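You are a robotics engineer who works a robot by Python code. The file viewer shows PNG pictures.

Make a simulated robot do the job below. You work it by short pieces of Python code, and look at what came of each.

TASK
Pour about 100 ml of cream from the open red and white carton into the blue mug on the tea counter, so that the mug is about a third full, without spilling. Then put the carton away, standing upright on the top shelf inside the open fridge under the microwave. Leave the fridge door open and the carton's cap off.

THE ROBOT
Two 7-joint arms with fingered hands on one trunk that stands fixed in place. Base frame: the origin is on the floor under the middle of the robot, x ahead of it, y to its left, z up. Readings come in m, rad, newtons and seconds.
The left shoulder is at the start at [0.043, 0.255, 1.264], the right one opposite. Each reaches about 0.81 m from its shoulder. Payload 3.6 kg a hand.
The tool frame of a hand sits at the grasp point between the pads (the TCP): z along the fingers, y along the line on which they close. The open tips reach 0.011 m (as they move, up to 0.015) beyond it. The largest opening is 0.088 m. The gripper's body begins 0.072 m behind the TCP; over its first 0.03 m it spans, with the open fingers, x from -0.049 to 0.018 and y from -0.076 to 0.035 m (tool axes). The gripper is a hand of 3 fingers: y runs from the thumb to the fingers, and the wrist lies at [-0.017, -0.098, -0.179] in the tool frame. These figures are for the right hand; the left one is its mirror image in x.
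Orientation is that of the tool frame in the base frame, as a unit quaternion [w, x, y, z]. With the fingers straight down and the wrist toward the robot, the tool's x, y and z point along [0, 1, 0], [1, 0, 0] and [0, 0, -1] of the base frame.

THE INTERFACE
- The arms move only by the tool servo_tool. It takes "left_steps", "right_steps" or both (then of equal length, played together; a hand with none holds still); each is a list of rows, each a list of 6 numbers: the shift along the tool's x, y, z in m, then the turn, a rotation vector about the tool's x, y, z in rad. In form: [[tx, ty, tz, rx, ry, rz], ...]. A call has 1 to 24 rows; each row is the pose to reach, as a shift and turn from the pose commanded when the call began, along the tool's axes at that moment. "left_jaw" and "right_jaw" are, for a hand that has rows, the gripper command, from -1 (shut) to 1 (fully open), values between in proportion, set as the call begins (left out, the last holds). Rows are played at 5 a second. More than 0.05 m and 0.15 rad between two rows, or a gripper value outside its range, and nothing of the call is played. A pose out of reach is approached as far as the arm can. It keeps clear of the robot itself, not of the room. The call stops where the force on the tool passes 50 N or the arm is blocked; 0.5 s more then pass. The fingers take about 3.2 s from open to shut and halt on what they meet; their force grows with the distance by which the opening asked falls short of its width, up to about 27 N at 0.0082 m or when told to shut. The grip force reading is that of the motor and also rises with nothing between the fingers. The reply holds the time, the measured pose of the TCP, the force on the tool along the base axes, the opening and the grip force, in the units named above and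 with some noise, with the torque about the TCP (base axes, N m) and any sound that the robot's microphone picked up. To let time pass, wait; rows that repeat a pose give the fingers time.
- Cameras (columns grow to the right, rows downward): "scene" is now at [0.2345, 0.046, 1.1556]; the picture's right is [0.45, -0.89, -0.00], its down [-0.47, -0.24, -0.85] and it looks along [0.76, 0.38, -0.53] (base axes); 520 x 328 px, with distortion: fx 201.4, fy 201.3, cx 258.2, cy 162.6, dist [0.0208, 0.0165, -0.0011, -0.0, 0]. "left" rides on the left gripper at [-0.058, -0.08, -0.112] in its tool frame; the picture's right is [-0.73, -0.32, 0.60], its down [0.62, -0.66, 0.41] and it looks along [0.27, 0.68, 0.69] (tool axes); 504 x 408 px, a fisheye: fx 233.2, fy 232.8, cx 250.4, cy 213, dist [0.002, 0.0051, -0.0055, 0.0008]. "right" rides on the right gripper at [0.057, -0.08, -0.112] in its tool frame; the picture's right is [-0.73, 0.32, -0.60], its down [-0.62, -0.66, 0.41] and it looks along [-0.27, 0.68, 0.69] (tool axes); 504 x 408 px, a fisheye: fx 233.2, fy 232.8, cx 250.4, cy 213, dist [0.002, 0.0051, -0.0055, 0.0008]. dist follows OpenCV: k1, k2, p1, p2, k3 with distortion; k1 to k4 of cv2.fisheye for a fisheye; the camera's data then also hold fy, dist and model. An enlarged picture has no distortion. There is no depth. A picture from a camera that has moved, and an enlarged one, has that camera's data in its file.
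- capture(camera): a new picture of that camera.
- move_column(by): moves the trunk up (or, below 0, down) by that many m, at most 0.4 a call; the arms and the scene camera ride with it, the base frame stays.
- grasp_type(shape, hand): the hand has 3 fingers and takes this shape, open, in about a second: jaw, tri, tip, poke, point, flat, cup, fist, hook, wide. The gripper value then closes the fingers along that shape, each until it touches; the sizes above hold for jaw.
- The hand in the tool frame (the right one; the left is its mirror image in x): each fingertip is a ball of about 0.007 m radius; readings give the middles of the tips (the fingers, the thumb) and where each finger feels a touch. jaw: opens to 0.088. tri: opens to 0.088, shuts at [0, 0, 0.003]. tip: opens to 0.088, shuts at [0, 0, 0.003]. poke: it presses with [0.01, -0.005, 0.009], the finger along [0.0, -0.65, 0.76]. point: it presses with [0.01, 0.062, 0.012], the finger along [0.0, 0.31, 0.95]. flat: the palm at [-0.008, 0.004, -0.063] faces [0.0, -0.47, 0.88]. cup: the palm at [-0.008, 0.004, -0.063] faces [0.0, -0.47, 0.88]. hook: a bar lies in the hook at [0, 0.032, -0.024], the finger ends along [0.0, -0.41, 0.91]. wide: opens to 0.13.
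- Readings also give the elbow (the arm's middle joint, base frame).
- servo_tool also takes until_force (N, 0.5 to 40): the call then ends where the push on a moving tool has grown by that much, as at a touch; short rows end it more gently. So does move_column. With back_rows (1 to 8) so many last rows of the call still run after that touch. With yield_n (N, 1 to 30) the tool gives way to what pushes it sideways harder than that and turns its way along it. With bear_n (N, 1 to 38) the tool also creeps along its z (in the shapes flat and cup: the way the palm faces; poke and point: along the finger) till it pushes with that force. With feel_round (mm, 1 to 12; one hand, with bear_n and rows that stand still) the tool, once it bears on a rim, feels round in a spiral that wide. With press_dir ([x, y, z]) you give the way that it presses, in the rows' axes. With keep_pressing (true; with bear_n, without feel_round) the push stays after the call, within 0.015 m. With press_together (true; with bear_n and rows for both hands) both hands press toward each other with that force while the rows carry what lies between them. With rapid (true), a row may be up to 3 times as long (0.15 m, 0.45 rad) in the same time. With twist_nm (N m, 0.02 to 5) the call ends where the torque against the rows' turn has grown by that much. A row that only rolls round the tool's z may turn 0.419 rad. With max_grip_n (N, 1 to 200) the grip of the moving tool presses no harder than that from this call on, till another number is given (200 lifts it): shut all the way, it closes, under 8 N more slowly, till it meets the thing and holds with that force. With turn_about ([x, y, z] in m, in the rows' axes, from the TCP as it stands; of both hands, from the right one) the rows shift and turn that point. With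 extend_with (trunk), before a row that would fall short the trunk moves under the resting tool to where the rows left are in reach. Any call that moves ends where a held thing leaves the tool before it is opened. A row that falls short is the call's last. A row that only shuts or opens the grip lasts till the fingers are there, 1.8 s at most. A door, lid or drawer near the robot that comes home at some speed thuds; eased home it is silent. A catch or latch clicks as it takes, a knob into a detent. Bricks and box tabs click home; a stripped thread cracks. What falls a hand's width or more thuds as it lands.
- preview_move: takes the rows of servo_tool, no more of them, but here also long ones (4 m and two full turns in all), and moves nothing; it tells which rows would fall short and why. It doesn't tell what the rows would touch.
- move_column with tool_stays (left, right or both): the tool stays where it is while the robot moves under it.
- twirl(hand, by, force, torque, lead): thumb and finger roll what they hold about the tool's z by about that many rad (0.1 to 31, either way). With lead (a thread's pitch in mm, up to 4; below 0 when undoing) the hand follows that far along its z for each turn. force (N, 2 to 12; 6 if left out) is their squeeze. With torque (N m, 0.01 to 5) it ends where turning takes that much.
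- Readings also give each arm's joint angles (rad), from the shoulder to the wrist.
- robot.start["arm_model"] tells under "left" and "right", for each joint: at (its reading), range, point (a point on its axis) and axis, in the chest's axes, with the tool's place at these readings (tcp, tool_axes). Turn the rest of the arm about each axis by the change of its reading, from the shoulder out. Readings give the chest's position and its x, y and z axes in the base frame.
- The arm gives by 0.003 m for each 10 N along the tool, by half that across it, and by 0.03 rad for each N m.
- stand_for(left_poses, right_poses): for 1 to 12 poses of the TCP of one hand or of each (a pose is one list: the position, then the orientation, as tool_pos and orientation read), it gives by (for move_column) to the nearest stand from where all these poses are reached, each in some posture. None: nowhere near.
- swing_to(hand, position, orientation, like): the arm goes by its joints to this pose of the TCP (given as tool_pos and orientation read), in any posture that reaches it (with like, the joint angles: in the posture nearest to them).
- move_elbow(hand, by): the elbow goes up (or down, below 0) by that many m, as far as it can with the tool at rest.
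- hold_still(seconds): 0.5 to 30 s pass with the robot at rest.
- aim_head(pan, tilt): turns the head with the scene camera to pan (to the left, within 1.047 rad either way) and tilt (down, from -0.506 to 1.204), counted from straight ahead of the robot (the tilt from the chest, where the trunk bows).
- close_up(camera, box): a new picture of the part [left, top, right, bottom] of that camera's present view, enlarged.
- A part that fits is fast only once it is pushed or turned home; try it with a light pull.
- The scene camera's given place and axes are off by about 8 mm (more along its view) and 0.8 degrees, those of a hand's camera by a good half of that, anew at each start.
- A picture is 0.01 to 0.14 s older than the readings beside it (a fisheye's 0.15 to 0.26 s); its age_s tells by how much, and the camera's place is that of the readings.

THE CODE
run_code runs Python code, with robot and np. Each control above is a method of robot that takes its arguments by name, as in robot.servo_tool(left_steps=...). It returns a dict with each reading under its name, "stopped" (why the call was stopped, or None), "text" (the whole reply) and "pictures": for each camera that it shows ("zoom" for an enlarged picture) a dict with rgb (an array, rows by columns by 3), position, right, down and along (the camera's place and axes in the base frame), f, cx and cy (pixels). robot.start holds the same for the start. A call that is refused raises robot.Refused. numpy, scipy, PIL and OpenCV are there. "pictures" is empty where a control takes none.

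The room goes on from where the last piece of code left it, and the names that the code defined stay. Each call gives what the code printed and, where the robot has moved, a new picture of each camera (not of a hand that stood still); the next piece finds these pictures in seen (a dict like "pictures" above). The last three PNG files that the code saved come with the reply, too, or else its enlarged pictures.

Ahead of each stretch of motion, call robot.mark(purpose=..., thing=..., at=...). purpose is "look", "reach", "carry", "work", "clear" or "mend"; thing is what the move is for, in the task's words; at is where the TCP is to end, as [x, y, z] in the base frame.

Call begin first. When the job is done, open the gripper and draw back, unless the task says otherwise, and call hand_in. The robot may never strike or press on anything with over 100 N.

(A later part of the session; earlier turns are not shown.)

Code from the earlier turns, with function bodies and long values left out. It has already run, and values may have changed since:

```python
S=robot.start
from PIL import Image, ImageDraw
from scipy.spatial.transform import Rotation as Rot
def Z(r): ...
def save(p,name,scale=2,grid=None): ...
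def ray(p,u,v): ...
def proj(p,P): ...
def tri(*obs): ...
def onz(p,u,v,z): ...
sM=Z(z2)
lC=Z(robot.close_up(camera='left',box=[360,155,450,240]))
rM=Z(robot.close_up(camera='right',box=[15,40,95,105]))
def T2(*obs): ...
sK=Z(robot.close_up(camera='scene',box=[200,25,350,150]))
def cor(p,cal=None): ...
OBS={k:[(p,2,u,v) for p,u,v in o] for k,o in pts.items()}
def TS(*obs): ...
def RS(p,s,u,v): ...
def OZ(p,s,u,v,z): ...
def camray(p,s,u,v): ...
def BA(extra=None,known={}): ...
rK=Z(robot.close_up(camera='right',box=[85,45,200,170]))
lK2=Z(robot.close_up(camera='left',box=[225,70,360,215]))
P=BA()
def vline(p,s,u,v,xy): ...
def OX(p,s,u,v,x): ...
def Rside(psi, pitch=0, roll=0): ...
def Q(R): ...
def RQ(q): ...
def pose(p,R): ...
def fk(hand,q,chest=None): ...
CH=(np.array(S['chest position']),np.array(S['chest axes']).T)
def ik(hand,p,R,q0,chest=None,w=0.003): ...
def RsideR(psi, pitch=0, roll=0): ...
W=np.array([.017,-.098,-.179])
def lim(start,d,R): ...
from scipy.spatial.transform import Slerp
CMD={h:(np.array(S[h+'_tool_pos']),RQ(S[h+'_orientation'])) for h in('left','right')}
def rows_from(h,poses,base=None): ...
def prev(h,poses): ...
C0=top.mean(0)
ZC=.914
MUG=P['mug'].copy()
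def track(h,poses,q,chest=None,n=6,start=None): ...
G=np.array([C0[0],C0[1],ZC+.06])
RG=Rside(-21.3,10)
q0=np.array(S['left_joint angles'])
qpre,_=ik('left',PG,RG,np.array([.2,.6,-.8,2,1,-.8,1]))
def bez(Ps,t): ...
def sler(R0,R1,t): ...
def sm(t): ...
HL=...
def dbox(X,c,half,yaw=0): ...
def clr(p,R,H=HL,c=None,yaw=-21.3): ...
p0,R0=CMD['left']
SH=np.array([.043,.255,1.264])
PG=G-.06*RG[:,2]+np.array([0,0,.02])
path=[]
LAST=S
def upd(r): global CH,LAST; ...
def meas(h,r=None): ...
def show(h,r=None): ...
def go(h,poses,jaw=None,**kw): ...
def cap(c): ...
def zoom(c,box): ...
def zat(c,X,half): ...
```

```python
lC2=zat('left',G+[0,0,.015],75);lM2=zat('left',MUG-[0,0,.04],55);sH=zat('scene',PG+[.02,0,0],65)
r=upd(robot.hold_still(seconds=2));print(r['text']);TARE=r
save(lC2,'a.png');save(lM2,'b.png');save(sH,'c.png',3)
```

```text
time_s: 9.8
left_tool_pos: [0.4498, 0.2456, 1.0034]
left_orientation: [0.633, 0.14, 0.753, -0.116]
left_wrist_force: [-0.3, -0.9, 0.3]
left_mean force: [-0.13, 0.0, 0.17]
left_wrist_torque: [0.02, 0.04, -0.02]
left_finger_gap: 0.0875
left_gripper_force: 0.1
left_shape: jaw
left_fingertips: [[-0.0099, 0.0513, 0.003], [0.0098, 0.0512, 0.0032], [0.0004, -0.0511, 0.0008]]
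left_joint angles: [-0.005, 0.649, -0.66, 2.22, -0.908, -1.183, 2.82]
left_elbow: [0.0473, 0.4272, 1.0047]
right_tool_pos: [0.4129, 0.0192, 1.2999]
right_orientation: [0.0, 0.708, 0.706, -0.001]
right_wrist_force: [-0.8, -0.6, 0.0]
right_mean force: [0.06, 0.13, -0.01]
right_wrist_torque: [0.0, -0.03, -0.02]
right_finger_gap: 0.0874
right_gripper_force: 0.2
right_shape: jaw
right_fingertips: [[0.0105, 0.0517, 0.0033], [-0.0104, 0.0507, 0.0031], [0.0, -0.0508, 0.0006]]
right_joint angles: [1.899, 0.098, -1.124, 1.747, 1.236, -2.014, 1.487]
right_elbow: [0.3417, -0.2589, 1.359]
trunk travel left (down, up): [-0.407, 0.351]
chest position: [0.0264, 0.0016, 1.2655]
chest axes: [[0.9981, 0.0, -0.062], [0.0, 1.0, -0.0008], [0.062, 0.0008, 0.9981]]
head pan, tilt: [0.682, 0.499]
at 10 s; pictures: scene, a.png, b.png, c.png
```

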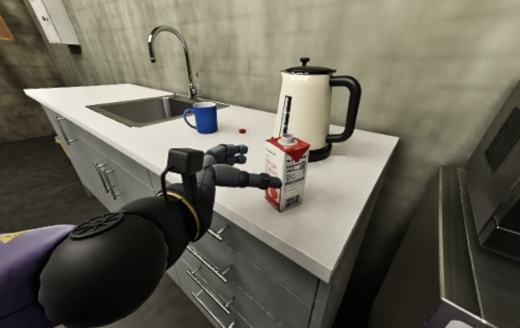

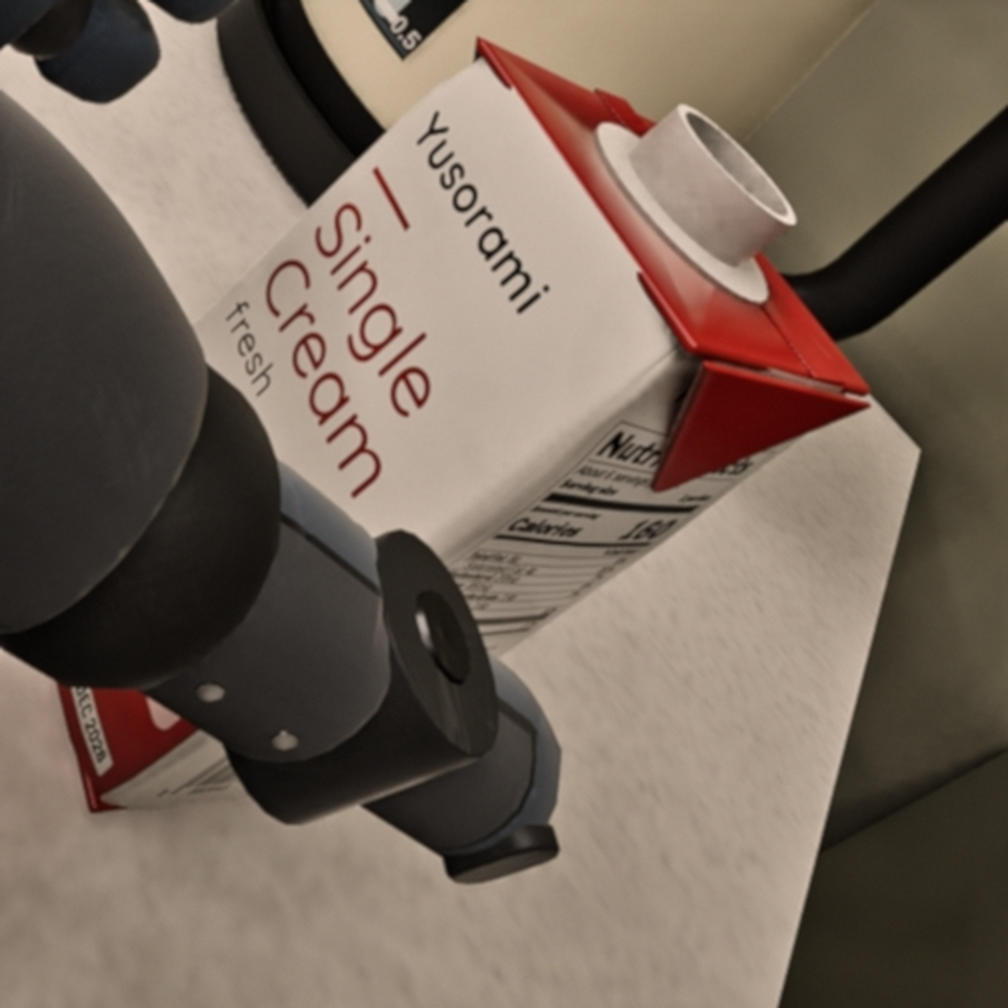

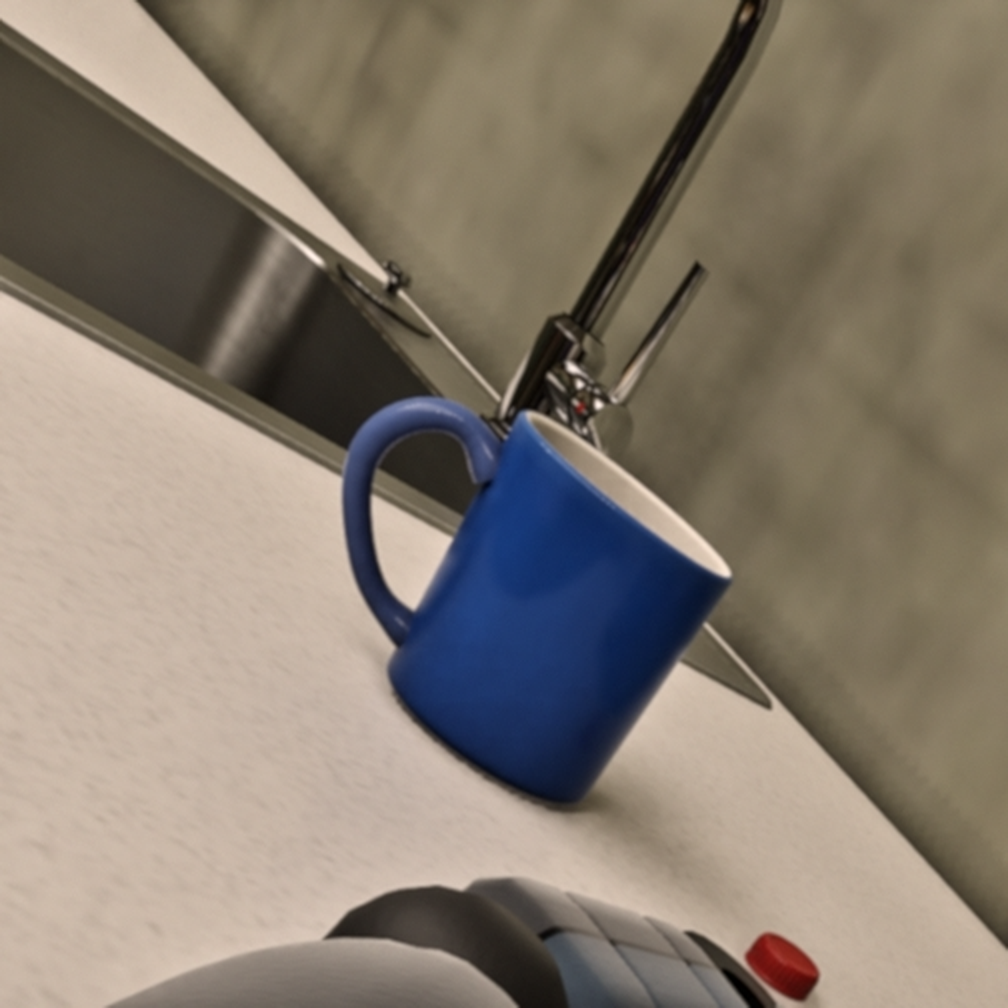

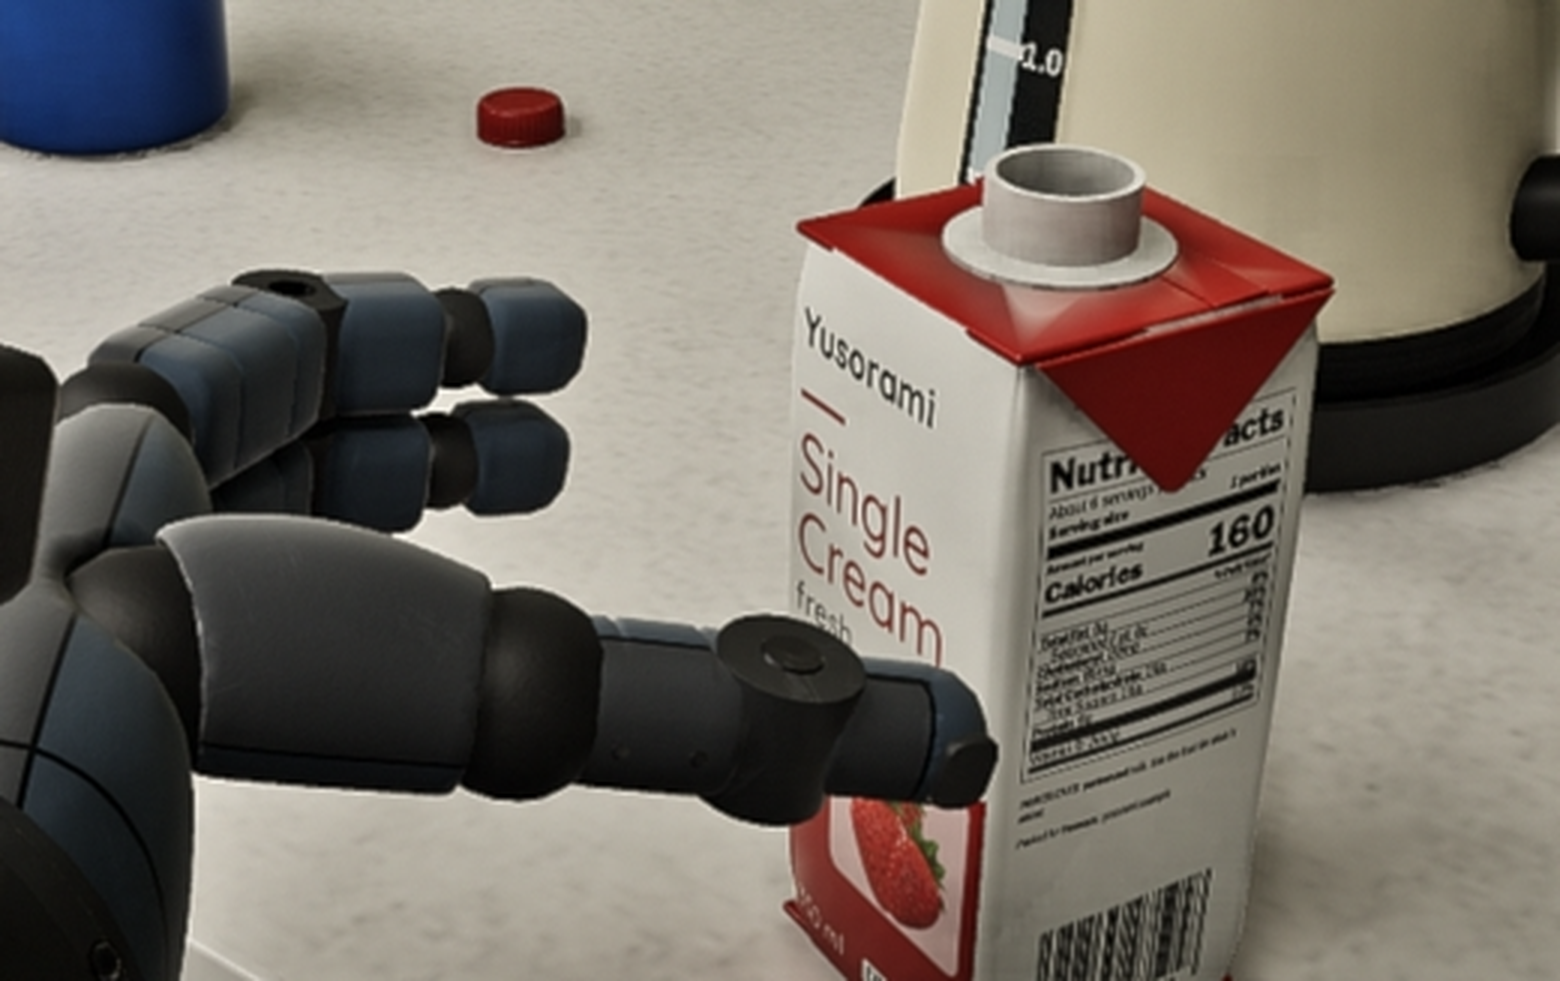

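```python
for k,o in {'topFL':[(lC2,2,477,39),(sH,3,797,225)],'topFR':[(lC2,2,694,352),(sH,3,1020,362)],'topBR':[(lC2,2,868,391),(sH,3,1333,281)],'botFR':[(lC2,2,91,811)],'botFL':[(sH,3,784,907)],
 'spout':[(lC2,2,737,164),(sH,3,1064,173)],'kwBL':[(lC2,2,405,59)],'cap':[(lM2,2,786,960),(sH,3,521,103)],'mug':[(lM2,2,628,496)],'red':[(lM2,2,581,407)],'sinkc':[(lM2,2,772,708)]}.items():
    for ob in o: print(k,(proj(cor(ob[0]),P[k])[0]+.5)*ob[1]-.5,ob[2:])
    OBS[k]+=o
sK['cam']='scene'
OBS['cback']=[(lC2,2,921,449),(sK,2,865,474)]
P=BA(extra=lambda P:[(P['cback'][2]-P['cc'][2])/.001])
p,R=meas('left');print((proj(cor(sH),np.array(LAST['left_fingertips'])@R.T+p)+.5)*3)
```

```text
topFL [471.7736  57.3563] (477, 39)
topFL [799.0311 229.8526] (797, 225)
topFR [680.1866 374.8839] (694, 352)
topFR [1021.2399  365.2034] (1020, 362)
topBR [859.3868 421.3523] (868, 391)
topBR [1333.4585  284.2577] (1333, 281)
botFR [ 66.0822 828.8833] (91, 811)
botFL [784.7905 909.5949] (784, 907)
spout [729.3331 186.4087] (737, 164)
spout [1067.9305  176.5761] (1064, 173)
kwBL [357.8706  10.5279] (405, 59)
cap [800.2829 958.7402] (786, 960)
cap [523.8859 101.4811] (521, 103)
mug [642.6247 493.3096] (628, 496)
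red [599.265  406.5151] (581, 407)
sinkc [785.6428 709.853 ] (772, 708)
scene [ 0.5569  0.6573 -0.0793] [-0.0004 -0.0019  0.0166]
left [-0.2012  0.8349  0.0857] [-0.0093 -0.0002  0.0058]
right [-0.0978 -0.4188  0.166 ] [-0.0023  0.001  -0.0003]
topFL [0.4946 0.2635 1.027 ] [0.0003, 0.0001, 0.0001, 0.0003, 0.0004]
topFR [0.4755 0.2143 1.0271] [0.0001, 0.0001, 0.0002, 0.0002, 0.0002]
topBR [0.5238 0.1953 1.0276] [0.0003, 0.0002, 0.0004, 0.0008, 0.0001]
topBL [0.5436 0.2441 1.027 ] [0.0, 0.0]
botFL [0.4946 0.2631 0.9067] [0.0002, 0.0002, 0.0004, 0.0003]
botFR [0.4757 0.2146 0.9076] [0.0003, 0.001, 0.0001, 0.001]
botBR [0.5235 0.1958 0.907 ] [0.0, 0.0]
spout [0.5097 0.2294 1.0389] [0.0003, 0.0003, 0.0004, 0.0001, 0.0004]
fTL [ 0.5343 -0.0241  0.845 ] [0.0008, 0.0005, 0.0008, 0.0009]
fseam [ 0.5332 -0.0602  0.8459] [0.0006, 0.0004, 0.0008, 0.0005]
cc [0.4278 0.1033 0.9067] [0.001, 0.0001, 0.0026, 0.0017]
lsR [ 0.6263 -0.4997  0.2514] [0.0031, 0.0031]
chR [ 0.6051 -0.384   0.2195] [0.0049, 0.0073, 0.0025]
chL [ 0.6019 -0.1901  0.2195] [0.0005, 0.0005]
flR [ 0.5264 -0.51    0.1014] [0.0026, 0.0044, 0.0018]
flL [ 0.5221 -0.0384  0.095 ] [0.0, 0.0]
cap [0.7502 0.5554 0.9139] [0.0007, 0.0011, 0.0037, 0.0026, 0.0011]
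mug [0.6801 0.6675 0.9987] [0.0009, 0.0004, 0.0008]
red [0.9659 1.111  0.9547] [0.0008, 0.0026, 0.002]
sinkc [1.015  0.8897 0.9071] [0.0005, 0.002, 0.0015]
kwTL [0.6874 0.3459 1.0668] [0.0013, 0.0006, 0.0008]
kwTR [0.6823 0.3238 1.0672] [0.0003, 0.0003, 0.0005]
kknob [0.7471 0.3338 1.1446] [0.0006, 0.0003, 0.0004]
kspout [0.7417 0.398  1.1195] [0.0018, 0.0011, 0.0018]
ksw [0.6455 0.2478 0.945 ] [0.0003, 0.0003]
kwBL [0.6798 0.3492 0.9537] [0.008, 0.0071, 0.0147]
cback [1.0576 0.1063 0.9071] [0.0033, 0.0033]
cost 95.21826788623915
[[547.9482 318.1802]
 [532.3409 442.8816]
 [928.8616 721.8438]]
at 10 s; pictures: none, as the robot has not moved
```

```python
OBS['kwBL']=OBS['kwBL'][:2]
OBS['kwBR']=[(rK,2,451,776),(lK2,2,590,820),(lC2,2,405,59)]
tips=np.array(LAST['left_fingertips'])@R.T+p
OBS['t0']=[(sH,3,545,335)];OBS['t1']=[(sH,3,530,458)];OBS['t2']=[(sH,3,935,732)]
KN={f't{i}':(tips[i],.0025) for i in range(3)}
EX=lambda P:[(P['cback'][2]-P['cc'][2])/.001]
P=BA(extra=EX,known=KN)
```

```text
scene [ 0.487   0.7333 -0.1136] [-0.0009 -0.0035  0.015 ]
left [-0.304   0.8593  0.0181] [-0.0077 -0.001   0.0035]
right [-0.1177 -0.4144  0.1178] [-0.0023  0.0017 -0.0013]
topFL [0.4921 0.2618 1.0297] [0.0003, 0.0001, 0.0001, 0.0003, 0.0004]
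topFR [0.4731 0.2129 1.0298] [0.0001, 0.0001, 0.0002, 0.0003, 0.0002]
topBR [0.5212 0.1941 1.0303] [0.0003, 0.0002, 0.0003, 0.0008, 0.0001]
topBL [0.5408 0.2426 1.0296] [0.0001, 0.0001]
botFL [0.4921 0.2613 0.9101] [0.0002, 0.0003, 0.0004, 0.0004]
botFR [0.4733 0.2131 0.9111] [0.0004, 0.0012, 0.0001, 0.0011]
botBR [0.5209 0.1945 0.9105] [0.0001, 0.0001]
spout [0.5072 0.2279 1.0415] [0.0003, 0.0003, 0.0004, 0.0, 0.0004]
fTL [ 0.5316 -0.0241  0.849 ] [0.0008, 0.0005, 0.0007, 0.0009]
fseam [ 0.5306 -0.06    0.8499] [0.0006, 0.0005, 0.0007, 0.0004]
cc [0.4259 0.1026 0.9102] [0.0008, 0.0002, 0.0026, 0.0021]
lsR [ 0.6235 -0.4981  0.257 ] [0.0029, 0.0029]
chR [ 0.6023 -0.3829  0.2255] [0.0047, 0.0072, 0.0026]
chL [ 0.5991 -0.1899  0.2255] [0.0006, 0.0006]
flR [ 0.524  -0.5088  0.1072] [0.0024, 0.0041, 0.0018]
flL [ 0.5195 -0.0389  0.1016] [0.0, 0.0]
cap [0.7466 0.5516 0.9166] [0.0006, 0.0014, 0.0028, 0.0022, 0.0008]
mug [0.6772 0.6632 1.0006] [0.0009, 0.001, 0.0009]
red [0.9619 1.104  0.9559] [0.0005, 0.0015, 0.0012]
sinkc [1.0085 0.8819 0.9096] [0.0002, 0.001, 0.0008]
kwTL [0.684  0.344  1.0687] [0.0011, 0.0005, 0.0007]
kwTR [0.679  0.322  1.0691] [0.0002, 0.0003, 0.0004]
kknob [0.7437 0.3322 1.146 ] [0.0004, 0.0002, 0.0003]
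kspout [0.7384 0.396  1.1208] [0.0016, 0.0012, 0.0016]
ksw [0.6423 0.2464 0.9477] [0.0003, 0.0003]
kwBL [0.6722 0.3482 0.9601] [0.0004, 0.0004]
cback [1.0507 0.1051 0.9106] [0.0033, 0.0033]
kwBR [0.6657 0.3222 0.9618] [0.0003, 0.0003, 0.0002]
t0 [0.4718 0.2919 1.0116] 
t1 [0.4688 0.2929 0.9923] 
t2 [0.4326 0.1969 1.0027] 
cost 41.59881299382427
at 10 s; pictures: none, as the robot has not moved
```

```python
top=np.array([P[k] for k in('topFL','topFR','topBR','topBL')]);C0=top.mean(0);print(C0)
ZC=.911
G=np.array([.5070,.2272,ZC+.060])+.002*np.array([RG[0,2],RG[1,2],0])
pa=CMD['left'][0]
ps=[(bez([pa,G-.03*RG[:,2],G],t),RG) for t in(.25,.55,.8,.95,1)]
r=go('left',ps,jaw=.75)
r=go('left',[(G,RG)],jaw=-1,max_grip_n=12)
print(r['text'])
```

```text
[0.5068 0.2278 1.0298]
t 11.8 stop None pos [0.5086 0.2264 0.9737] err [-0.0002 -0.0001  0.0027] [ 0.02 -0.11  0.29] F [0.2, 0.4, -0.4] T [0.0, -0.02, 0.03] gap 0.0755 0.1 q [0.049, 0.398, -0.538, 1.957, -0.953, -0.96, 2.745] elb [0.0637, 0.3604, 0.9706] chest [0.0265, 0.0014, 1.2655]
t 13.4 stop None pos [0.5086 0.2259 0.9737] err [-0.0002 -0.0006  0.0027] [ 0.11 -0.12  0.36] F [0.7, -1.1, 0.0] T [0.01, 0.02, -0.03] gap 0.0509 12.2 q [0.051, 0.396, -0.539, 1.957, -0.953, -0.96, 2.745] elb [0.0663, 0.3603, 0.9679] chest [0.0265, 0.0012, 1.2655]
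time_s: 13.4
left_tool_pos: [0.5086, 0.2259, 0.9737]
left_orientation: [0.633, 0.14, 0.753, -0.116]
left_wrist_force: [0.7, -1.1, 0.0]
left_mean force: [-0.09, -0.28, -0.12]
left_wrist_torque: [0.01, 0.02, -0.03]
left_finger_gap: 0.0509
left_gripper_force: 12.2
left_shape: jaw
left_fingertips: [[-0.0101, 0.033, 0.0042], [0.0104, 0.0328, 0.0037], [-0.0004, -0.0334, 0.0034]]
left_touch: [[-0.0086, 0.0286, 0.0028], [0.0101, 0.0286, 0.004], [0.0006, -0.0271, 0.0027]]
left_joint angles: [0.051, 0.396, -0.539, 1.957, -0.953, -0.96, 2.745]
left_elbow: [0.0663, 0.3603, 0.9679]
right_tool_pos: [0.4129, 0.0188, 1.2999]
right_orientation: [0.0, 0.707, 0.707, -0.001]
right_wrist_force: [-0.1, 0.5, -0.4]
right_mean force: [0.04, -0.08, 0.01]
right_wrist_torque: [-0.02, -0.01, 0.0]
right_finger_gap: 0.0874
right_gripper_force: 0.0
right_shape: jaw
right_fingertips: [[0.0105, 0.0517, 0.0033], [-0.0104, 0.0507, 0.0031], [0.0, -0.0508, 0.0006]]
right_joint angles: [1.899, 0.098, -1.124, 1.747, 1.236, -2.014, 1.487]
right_elbow: [0.3417, -0.2589, 1.359]
left joints allow a turn about the tool's z of: [4.887, -2.094]
trunk travel left (down, up): [-0.407, 0.351]
chest position: [0.0265, 0.0012, 1.2655]
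chest axes: [[0.9981, -0.0001, -0.0622], [0.0, 1.0, -0.0005], [0.0622, 0.0005, 0.9981]]
head pan, tilt: [0.682, 0.499]
at 13 s; pictures: scene, left
```

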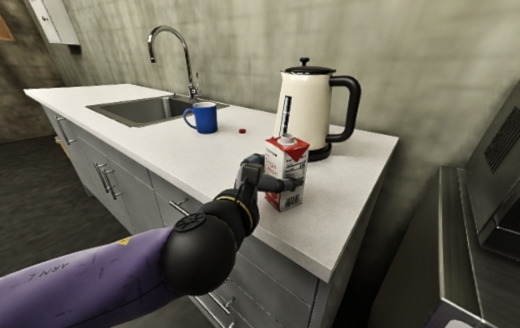

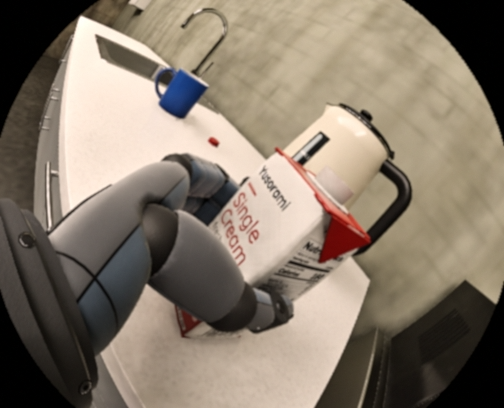

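```python
pG,RGm=meas('left')
BOX=[225,130,385,290]
lG=zoom('left',BOX);lM3=zat('left',P['mug']-[0,0,.04],55);sG=zat('scene',G,50)
SP_T=RGm.T@(P['spout']-pG);UP_T=RGm.T@np.array([0,0,1.]);print(SP_T,UP_T)
PSI=0
A=np.array([.66,.535,1.045])
ps=[]
for t in np.linspace(0,1,19)[1:]:
    s=sm(t)*.7+.3*t
    ps.append((bez([G,G+[0,0,.09],[.55,.42,1.05],A],s),Rside(-21.3+(PSI+21.3)*sm((s-.15)/.85),10)))
print(prev('left',ps))
robot.mark(purpose='carry',thing='red and white carton',at=[float(x) for x in A])
r=go('left',ps)
r=upd(robot.hold_still(seconds=4));W0=r;print(r['left_mean force'],r['left_touch']);show('left')
lA=zoom('left',BOX);lM4=zat('left',P['mug']-[0,0,.03],75)
save(lG,'a.png');save(lA,'b.png');save(lM4,'c.png')
```

```text
[-0.0664  0.0015 -0.0137] [-0.985   0.0025 -0.1723]
every row is in reach
left fingertips at the last pose, as now bent (base frame): [[0.664, 0.568, 1.056], [0.66, 0.568, 1.037], [0.661, 0.502, 1.047]]
t 18.0 stop None pos [0.6581 0.5347 1.0477] err [-0.0019 -0.0003  0.0027] [ 0.18 -0.18  0.15] F [0.4, 0.5, -3.1] T [-0.03, 0.0, 0.0] gap 0.0503 12.0 q [0.525, 0.571, -0.169, 1.319, -0.576, -0.719, 2.623] elb [0.1885, 0.4186, 1.0388] chest [0.0274, 0.0025, 1.2638]
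[-0.03, 0.02, -3.11] [[-0.0088, 0.0281, 0.0039], [0.0104, 0.0276, 0.0035], [0.0002, -0.0281, 0.0025]]
t 22.0 stop None pos [0.6587 0.5346 1.047 ] err [-0.0013 -0.0004  0.002 ] [ 0.25 -0.18  0.06] F [0.3, 0.3, -2.9] T [0.0, 0.01, 0.01] gap 0.0495 12.4 q [0.525, 0.572, -0.169, 1.321, -0.574, -0.721, 2.621] elb [0.1885, 0.4186, 1.0388] chest [0.0274, 0.0025, 1.2638]
at 22 s; pictures: scene, left, a.png, b.png, c.png
```

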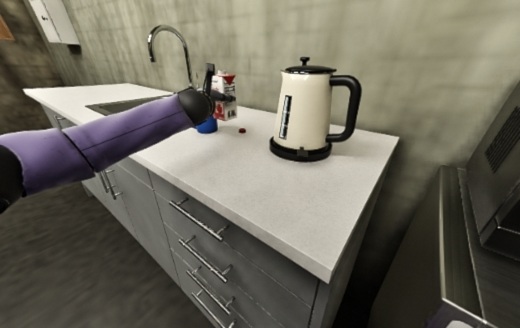

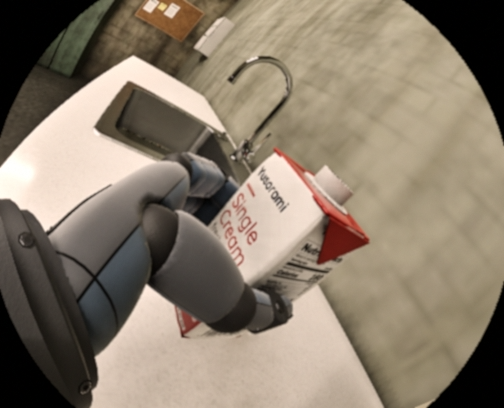

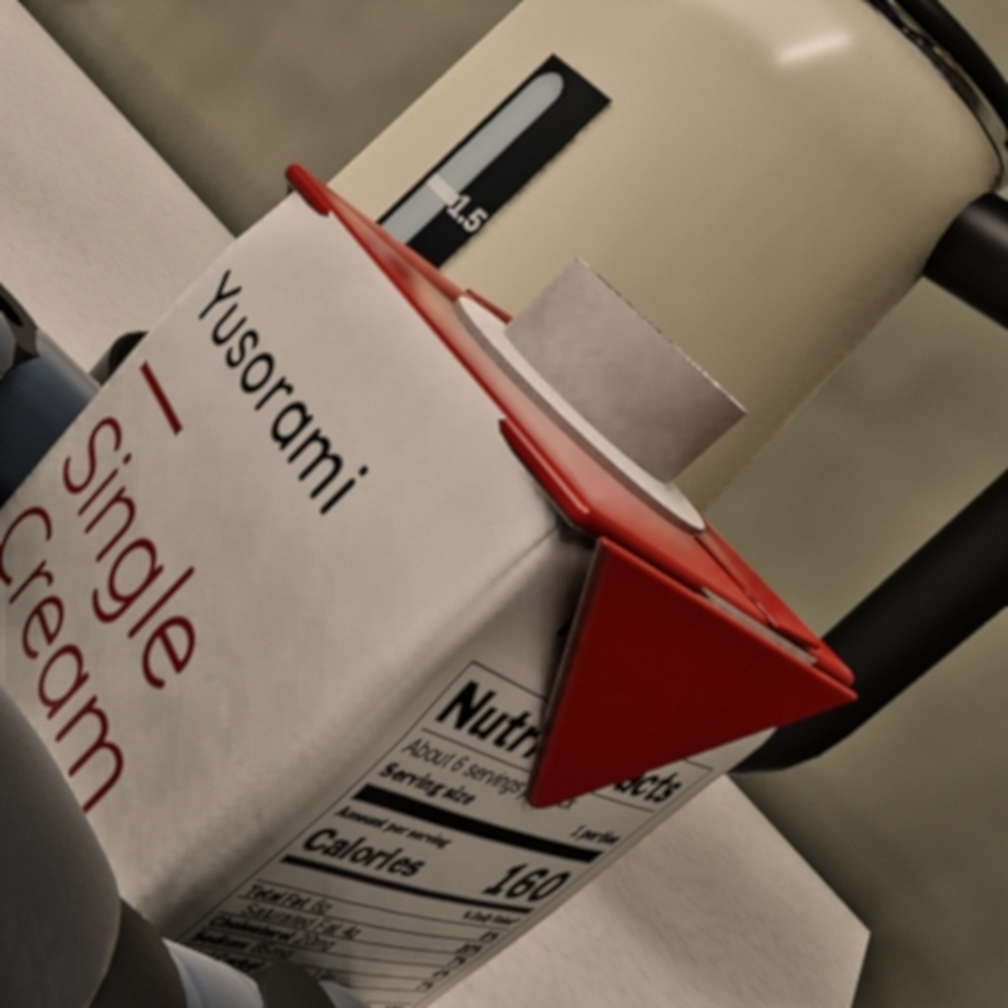

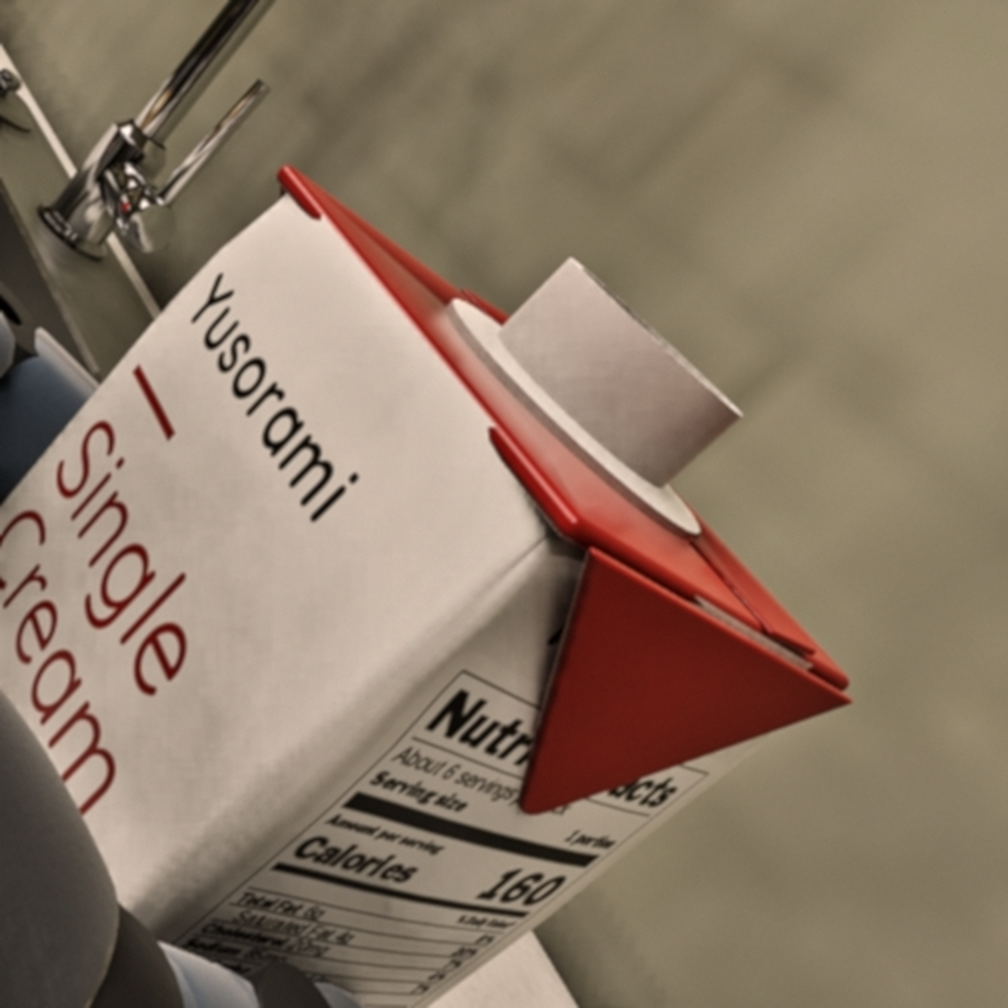

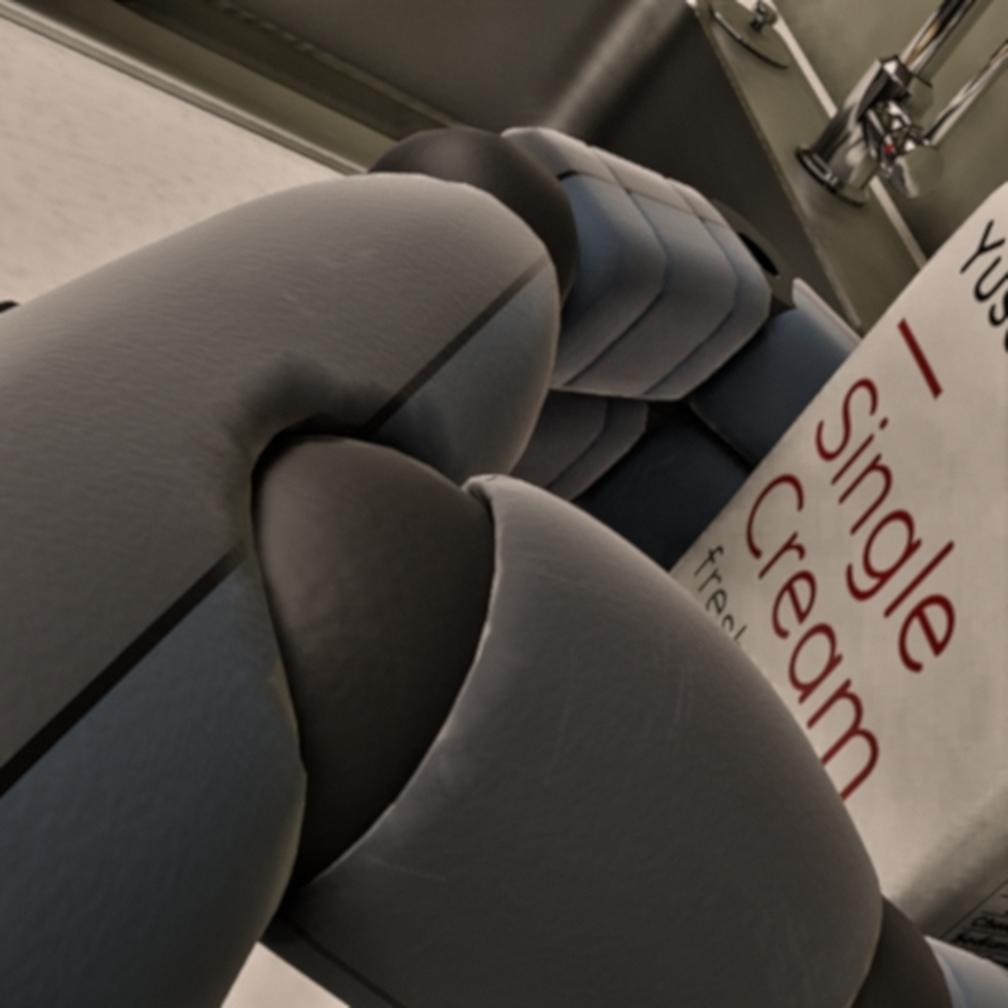

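```python
rA=zat('right',np.array([.67,.6,1.02]),38);sA=zat('scene',np.array([.66,.57,1.01]),60)
save(lM3,'a.png');save(rA,'b.png');save(sA,'c.png',3)
```

```text
at 22 s; pictures: a.png, b.png, c.png
```

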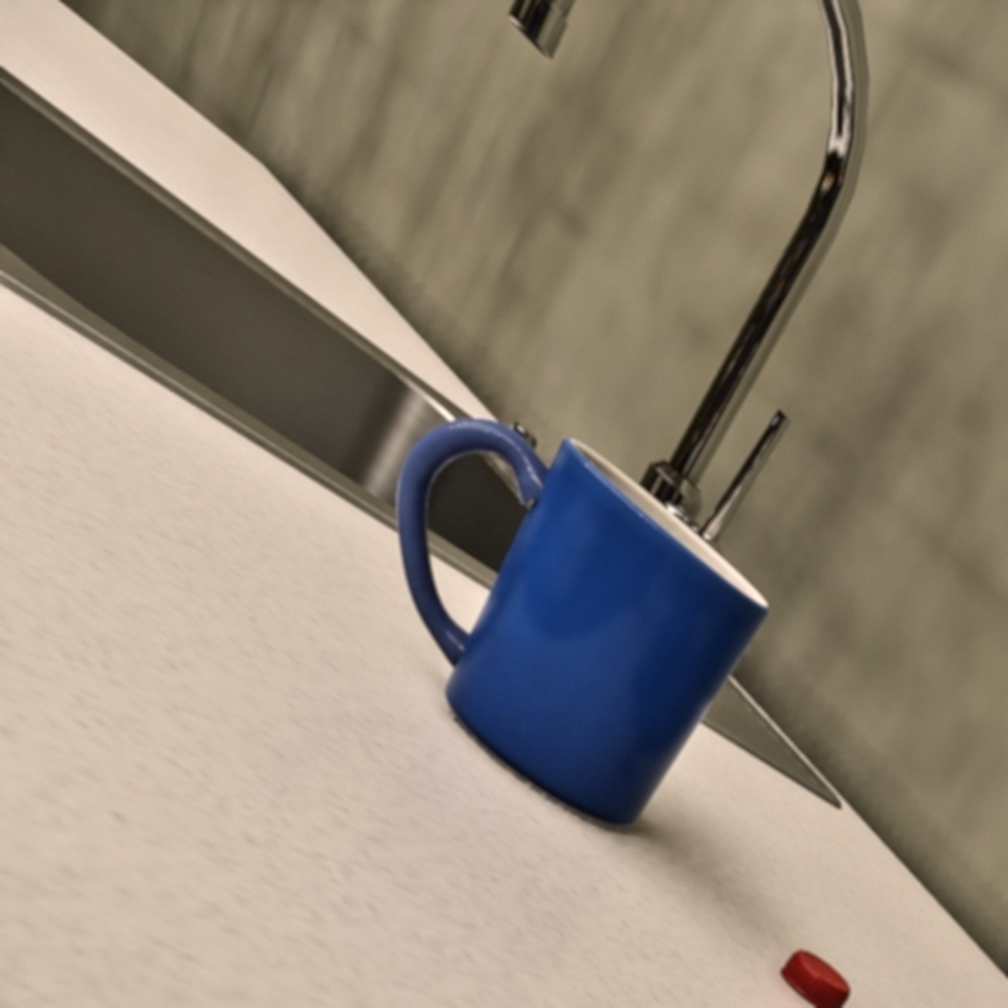

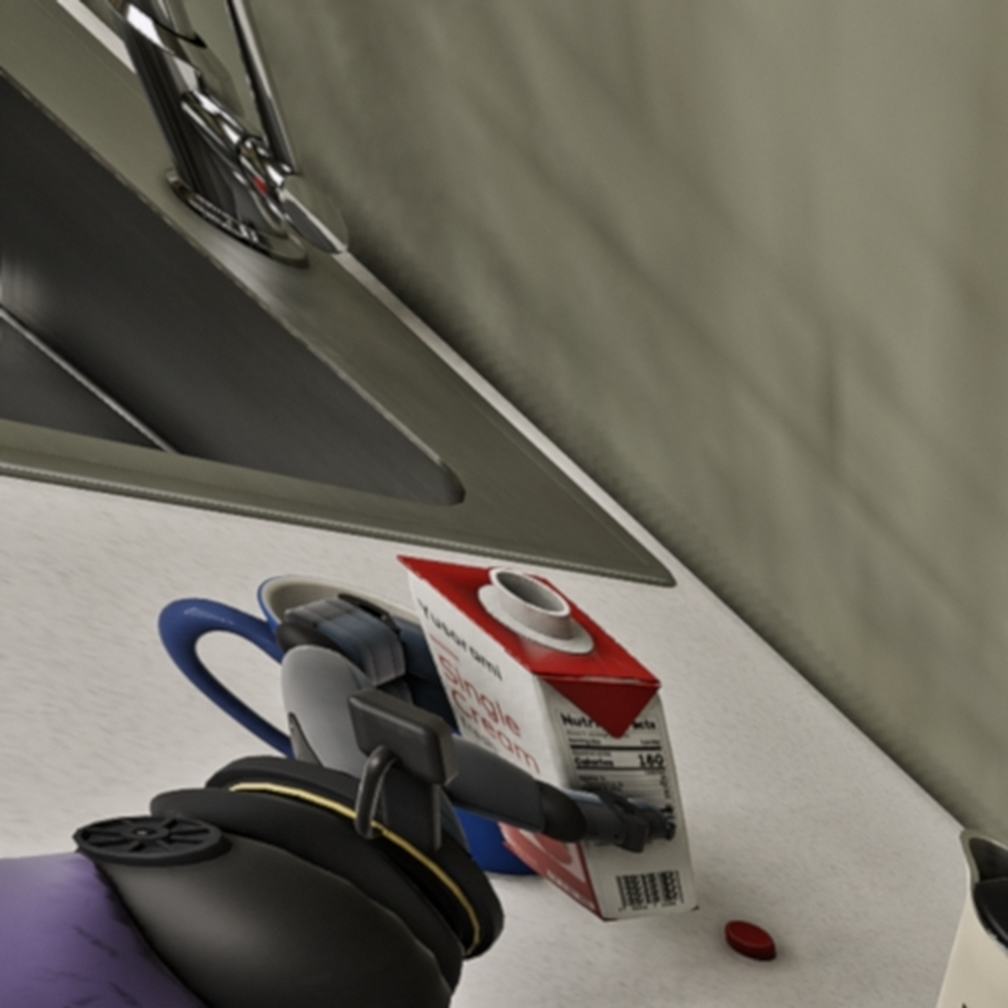

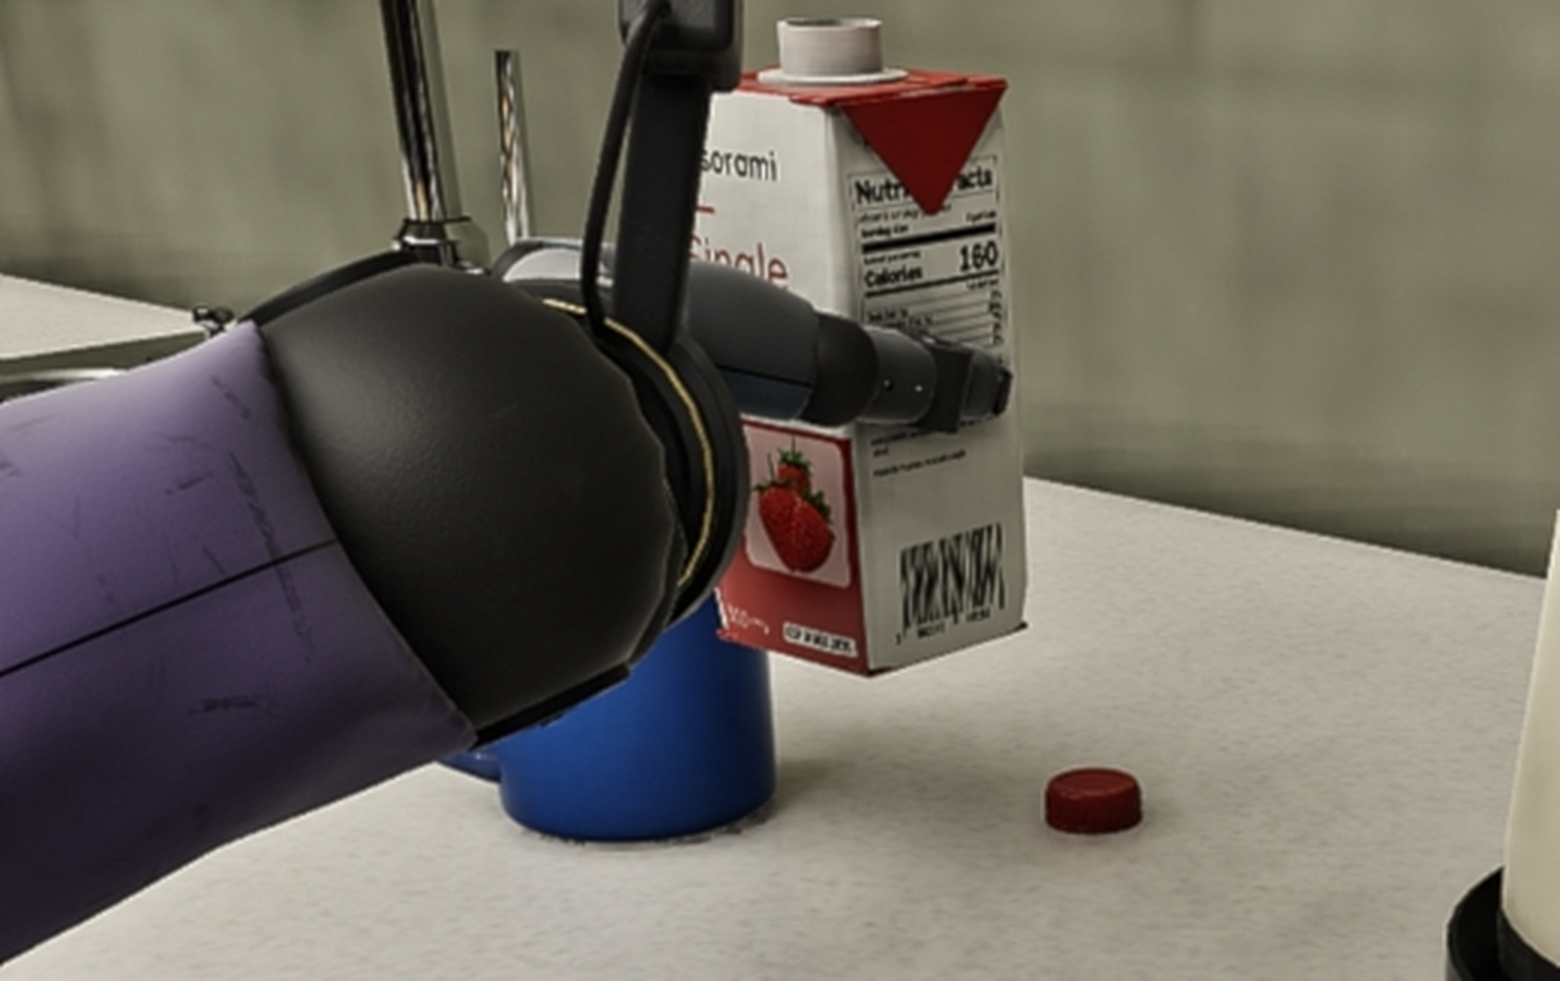

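```python
pA,RA=meas('left')
for k,o in {'topFL':[(lG,2,294,168)],'topFR':[(lG,2,585,520)],'topBR':[(lG,2,853,677)],'spout':[(lG,2,662,334)],'kwTL':[(lG,2,553,54)],'kwTR':[(lG,2,611,100)],'cback':[(lG,2,870,934)],
 'mug':[(lM3,2,668,523)],'sinkc':[(lM3,2,842,808),(rA,2,677,583)],'cap':[(lM3,2,822,970),(rA,2,749,936),(sA,3,1093,783)],'red':[(lA,2,126,205),(rA,2,260,185)]}.items(): OBS[k]+=o
OBS.update({'spoutA':[(rA,2,530,592),(sA,3,829,22),(lA,2,656,336)],'topFRA':[(rA,2,536,677),(sA,3,830,101),(lA,2,574,527)],'topBRA':[(rA,2,659,683),(sA,3,1006,79),(lA,2,848,683)],
'topFLA':[(rA,2,397,556),(lA,2,284,170)],'botFRA':[(rA,2,606,920),(sA,3,869,677)],'botBRA':[(rA,2,697,909),(sA,3,1027,626)]})
def EX(P):
    r=[(P['cback'][2]-P['cc'][2])/.001,(P['cap'][2]-P['cc'][2]-.012)/.002]
    for k in('spout','topFR','topBR','topFL','botFR','botBR'):
        r+=list((RA.T@(P[k+'A']-pA)-RGm.T@(P[k]-pG))/.0012)
    return r
P=BA(extra=EX,known=KN)
SP_T=RA.T@(P['spoutA']-pA);print(SP_T)
for pp_,s_,a_,b_ in((sM,2,(264,198),(547,170)),(lM2,2,(521,413),(733,578)),(lM3,2,(564,439),(769,607))):
    d1=RS(pp_,s_,*a_)[1];d2=RS(pp_,s_,*b_)[1];print('mug outer dia',2*np.linalg.norm(P['mug']-cor(pp_)['position'])*np.sin(np.arccos(d1@d2)/2))
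for a_,b_ in(((324,393),(468,374)),((335,393),(458,373))):
    d1=RS(lC,2,*a_)[1];d2=RS(lC,2,*b_)[1];print('spout dia',2*np.linalg.norm(P['spout']-cor(lC)['position'])*np.sin(np.arccos(d1@d2)/2),np.linalg.norm(OZ(lC,2,*a_,P['spout'][2])-OZ(lC,2,*b_,P['spout'][2])))
print('handle',TS((sM,2,180,290),(rM,2,172,612),(lM2,2,375,435)))
```

```text
scene [ 0.5095  0.8075 -0.0088] [-0.0007 -0.002   0.0173]
left [-0.3506  0.6349 -0.0451] [-0.0094 -0.0008  0.0058]
right [-0.0405 -0.3891  0.116 ] [-0.0016  0.0002 -0.0002]
topFL [0.4964 0.2642 1.0261] [0.0005, 0.0002, 0.0002, 0.0008, 0.0003, 0.0]
topFR [0.4774 0.2149 1.0259] [0.0001, 0.0001, 0.0001, 0.0001, 0.0002, 0.0003]
topBR [0.5257 0.1955 1.0266] [0.0004, 0.0002, 0.0003, 0.0011, 0.0002, 0.0002]
topBL [0.5456 0.2447 1.026 ] [0.0, 0.0]
botFL [0.4964 0.2637 0.905 ] [0.0002, 0.0003, 0.0004, 0.0004]
botFR [0.4775 0.2148 0.9056] [0.0001, 0.0009, 0.0001, 0.0007]
botBR [0.5254 0.196  0.9056] [0.0, 0.0]
spout [0.5117 0.2299 1.0379] [0.0004, 0.0004, 0.0004, 0.0005, 0.0003, 0.0001]
fTL [ 0.5373 -0.0252  0.8416] [0.0009, 0.0008, 0.0006, 0.0006]
fseam [ 0.5362 -0.0617  0.8423] [0.0009, 0.0008, 0.0005, 0.0001]
cc [0.4298 0.1035 0.9041] [0.0007, 0.0003, 0.0022, 0.0016]
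lsR [ 0.637  -0.516   0.2241] [0.0024, 0.0024]
chR [ 0.6125 -0.3935  0.1981] [0.0044, 0.0061, 0.0018]
chL [ 0.6093 -0.1956  0.1981] [0.0007, 0.0007]
flR [ 0.5337 -0.5256  0.0704] [0.0017, 0.0025, 0.0013]
flL [ 0.5268 -0.0406  0.0761] [0.0005, 0.0005]
cap [0.7532 0.5558 0.913 ] [0.0011, 0.0013, 0.0025, 0.0043, 0.0004, 0.0006, 0.0008, 0.0008]
mug [0.6837 0.6695 0.9977] [0.0019, 0.0013, 0.0029, 0.0022]
red [0.974  1.1157 0.9521] [0.002, 0.001, 0.0062, 0.004, 0.0018]
sinkc [1.0269 0.8969 0.9032] [0.001, 0.0013, 0.0056, 0.0046, 0.0018]
kwTL [0.6913 0.3472 1.0651] [0.0009, 0.0002, 0.0003, 0.001]
kwTR [0.6862 0.325  1.0653] [0.0003, 0.0006, 0.0003, 0.0006]
kknob [0.7512 0.3355 1.1435] [0.0002, 0.0003, 0.0002]
kspout [0.7464 0.4003 1.1178] [0.0013, 0.0014, 0.0014]
ksw [0.6487 0.2488 0.9427] [0.0003, 0.0003]
kwBL [0.6789 0.3519 0.9553] [0.0005, 0.0005]
cback [1.0497 0.1027 0.9044] [0.0061, 0.0013, 0.0051]
kwBR [0.6723 0.3261 0.9567] [0.0005, 0.0001, 0.0007]
t0 [0.472  0.2911 1.0102] 
t1 [0.469  0.2921 0.991 ] 
t2 [0.4322 0.1963 1.0017] 
spoutA [0.6603 0.5392 1.1126] [0.0004, 0.0007, 0.0004]
topFRA [0.6343 0.5131 1.0997] [0.0009, 0.0006, 0.0003]
topBRA [0.6857 0.5115 1.101 ] [0.0004, 0.0007, 0.0004]
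topFLA [0.6335 0.5664 1.1004] [0.0009, 0.0009]
botFRA [0.6344 0.5133 0.9793] [0.001, 0.001]
botBRA [0.6857 0.5131 0.9798] [0.0003, 0.0003]
cost 86.19371422701515
[-0.0649  0.0049 -0.0096]
mug outer dia 0.08072051408699675
mug outer dia 0.08038030392492287
mug outer dia 0.08018854515088221
spout dia 0.02150194557587601 0.021512422344178075
spout dia 0.01841387890421607 0.018423596991827475
handle (array([0.6286, 0.7161, 0.9654]), [0.0066, 0.0011, 0.0062])
at 22 s; pictures: none, as the robot has not moved
```

```python
MUG=np.array([.682,.667,.999]);RM=.040
SP_T=np.array([-.0655,.002,-.011]);UP_T=np.array([-.985,0,-.1725]);YT=np.array([0,1.,0]);FW_T=np.cross(YT,UP_T)
LIP_T=SP_T+.0105*YT
# closed hand + carton as spheres
HC=[[x,y,z,r] for x in(-.01,.01) for y,z,r in((.033,.003,.009),(.038,-.012,.010),(.043,-.028,.012),(.04,-.045,.013),(.033,-.06,.013),(.025,-.075,.016))]+[[.035,.02,-.06,.016],[.035,.03,-.03,.014],[.015,-.01,-.1,.035],[.017,-.055,-.135,.04],[-.058,-.08,-.112,.03]]
for a in np.linspace(-.0115,-.132,25):
    for f in np.linspace(-.026,.026,7): HC.append([*(SP_T+a*UP_T+.027*YT+f*FW_T),.001])
HC=np.array(HC)
def mugclr(p,R):
    X=HC[:,:3]@R.T+p;dr=np.linalg.norm(X[:,:2]-MUG[:2],axis=1)-RM;dz=X[:,2]-MUG[2]
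    return (np.hypot(np.maximum(dr,0),np.maximum(dz,0))+np.minimum(np.maximum(dr,dz),0)-HC[:,3]).min()
def lippose(th,back,h,dx=0):
    R=Rside(PSI,10,th);return MUG+[dx,-back,h]-R@LIP_T,R
def air(th,w=.052,H=.118):
    r=np.linspace(-w/2,w/2,400);t=np.radians(th);h0=.0125*np.cos(t)-.0092*np.sin(t)
    a=(h0+r*np.sin(t))/np.cos(t);return np.clip(-a,0,H).mean()*w*w*1e6
cl=cap('left');pc,Rc=meas('left')
def vcam(p,R):
    q=dict(cor(cl));D=R@Rc.T;q['position']=p+D@(q['position']-pc)
    for k in('right','down','along'):q[k]=D@q[k]
    return q
def circ(c,r,n=60): a=np.linspace(0,2*np.pi,n);return np.array(c)+r*np.stack([np.cos(a),np.sin(a),0*a],1)
im=save(cl,'a.png');dr=ImageDraw.Draw(im)
for th,col in((20,'red'),(30,'orange'),(40,'yellow'),(50,'green'),(60,'cyan'),(70,'blue'),(75,None),(80,'magenta'),(85,None)):
    h=next(h for h in np.arange(.01,.15,.001) if mugclr(*lippose(th,.010,h))>.010)
    print(th,round(h,3),lippose(th,.010,h)[0],round(air(th)))
    if col: dr.line([tuple(x) for x in proj(vcam(*lippose(th,.01,h)),circ(MUG,RM))*2],fill=col,width=2)
im.save('a.png')
```

```text
20 0.141 [0.6815 0.6225 1.0819] 0
30 0.11 [0.6815 0.613  1.0577] 3
40 0.096 [0.6815 0.6047 1.0522] 9
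50 0.087 [0.6815 0.5981 1.0529] 19
60 0.073 [0.6815 0.5932 1.0496] 35
70 0.063 [0.6815 0.5903 1.051 ] 67
75 0.055 [0.6815 0.5896 1.0489] 99
80 0.044 [0.6815 0.5894 1.0438] 139
85 0.031 [0.6815 0.5897 1.0367] 178
at 22 s; pictures: a.png
```

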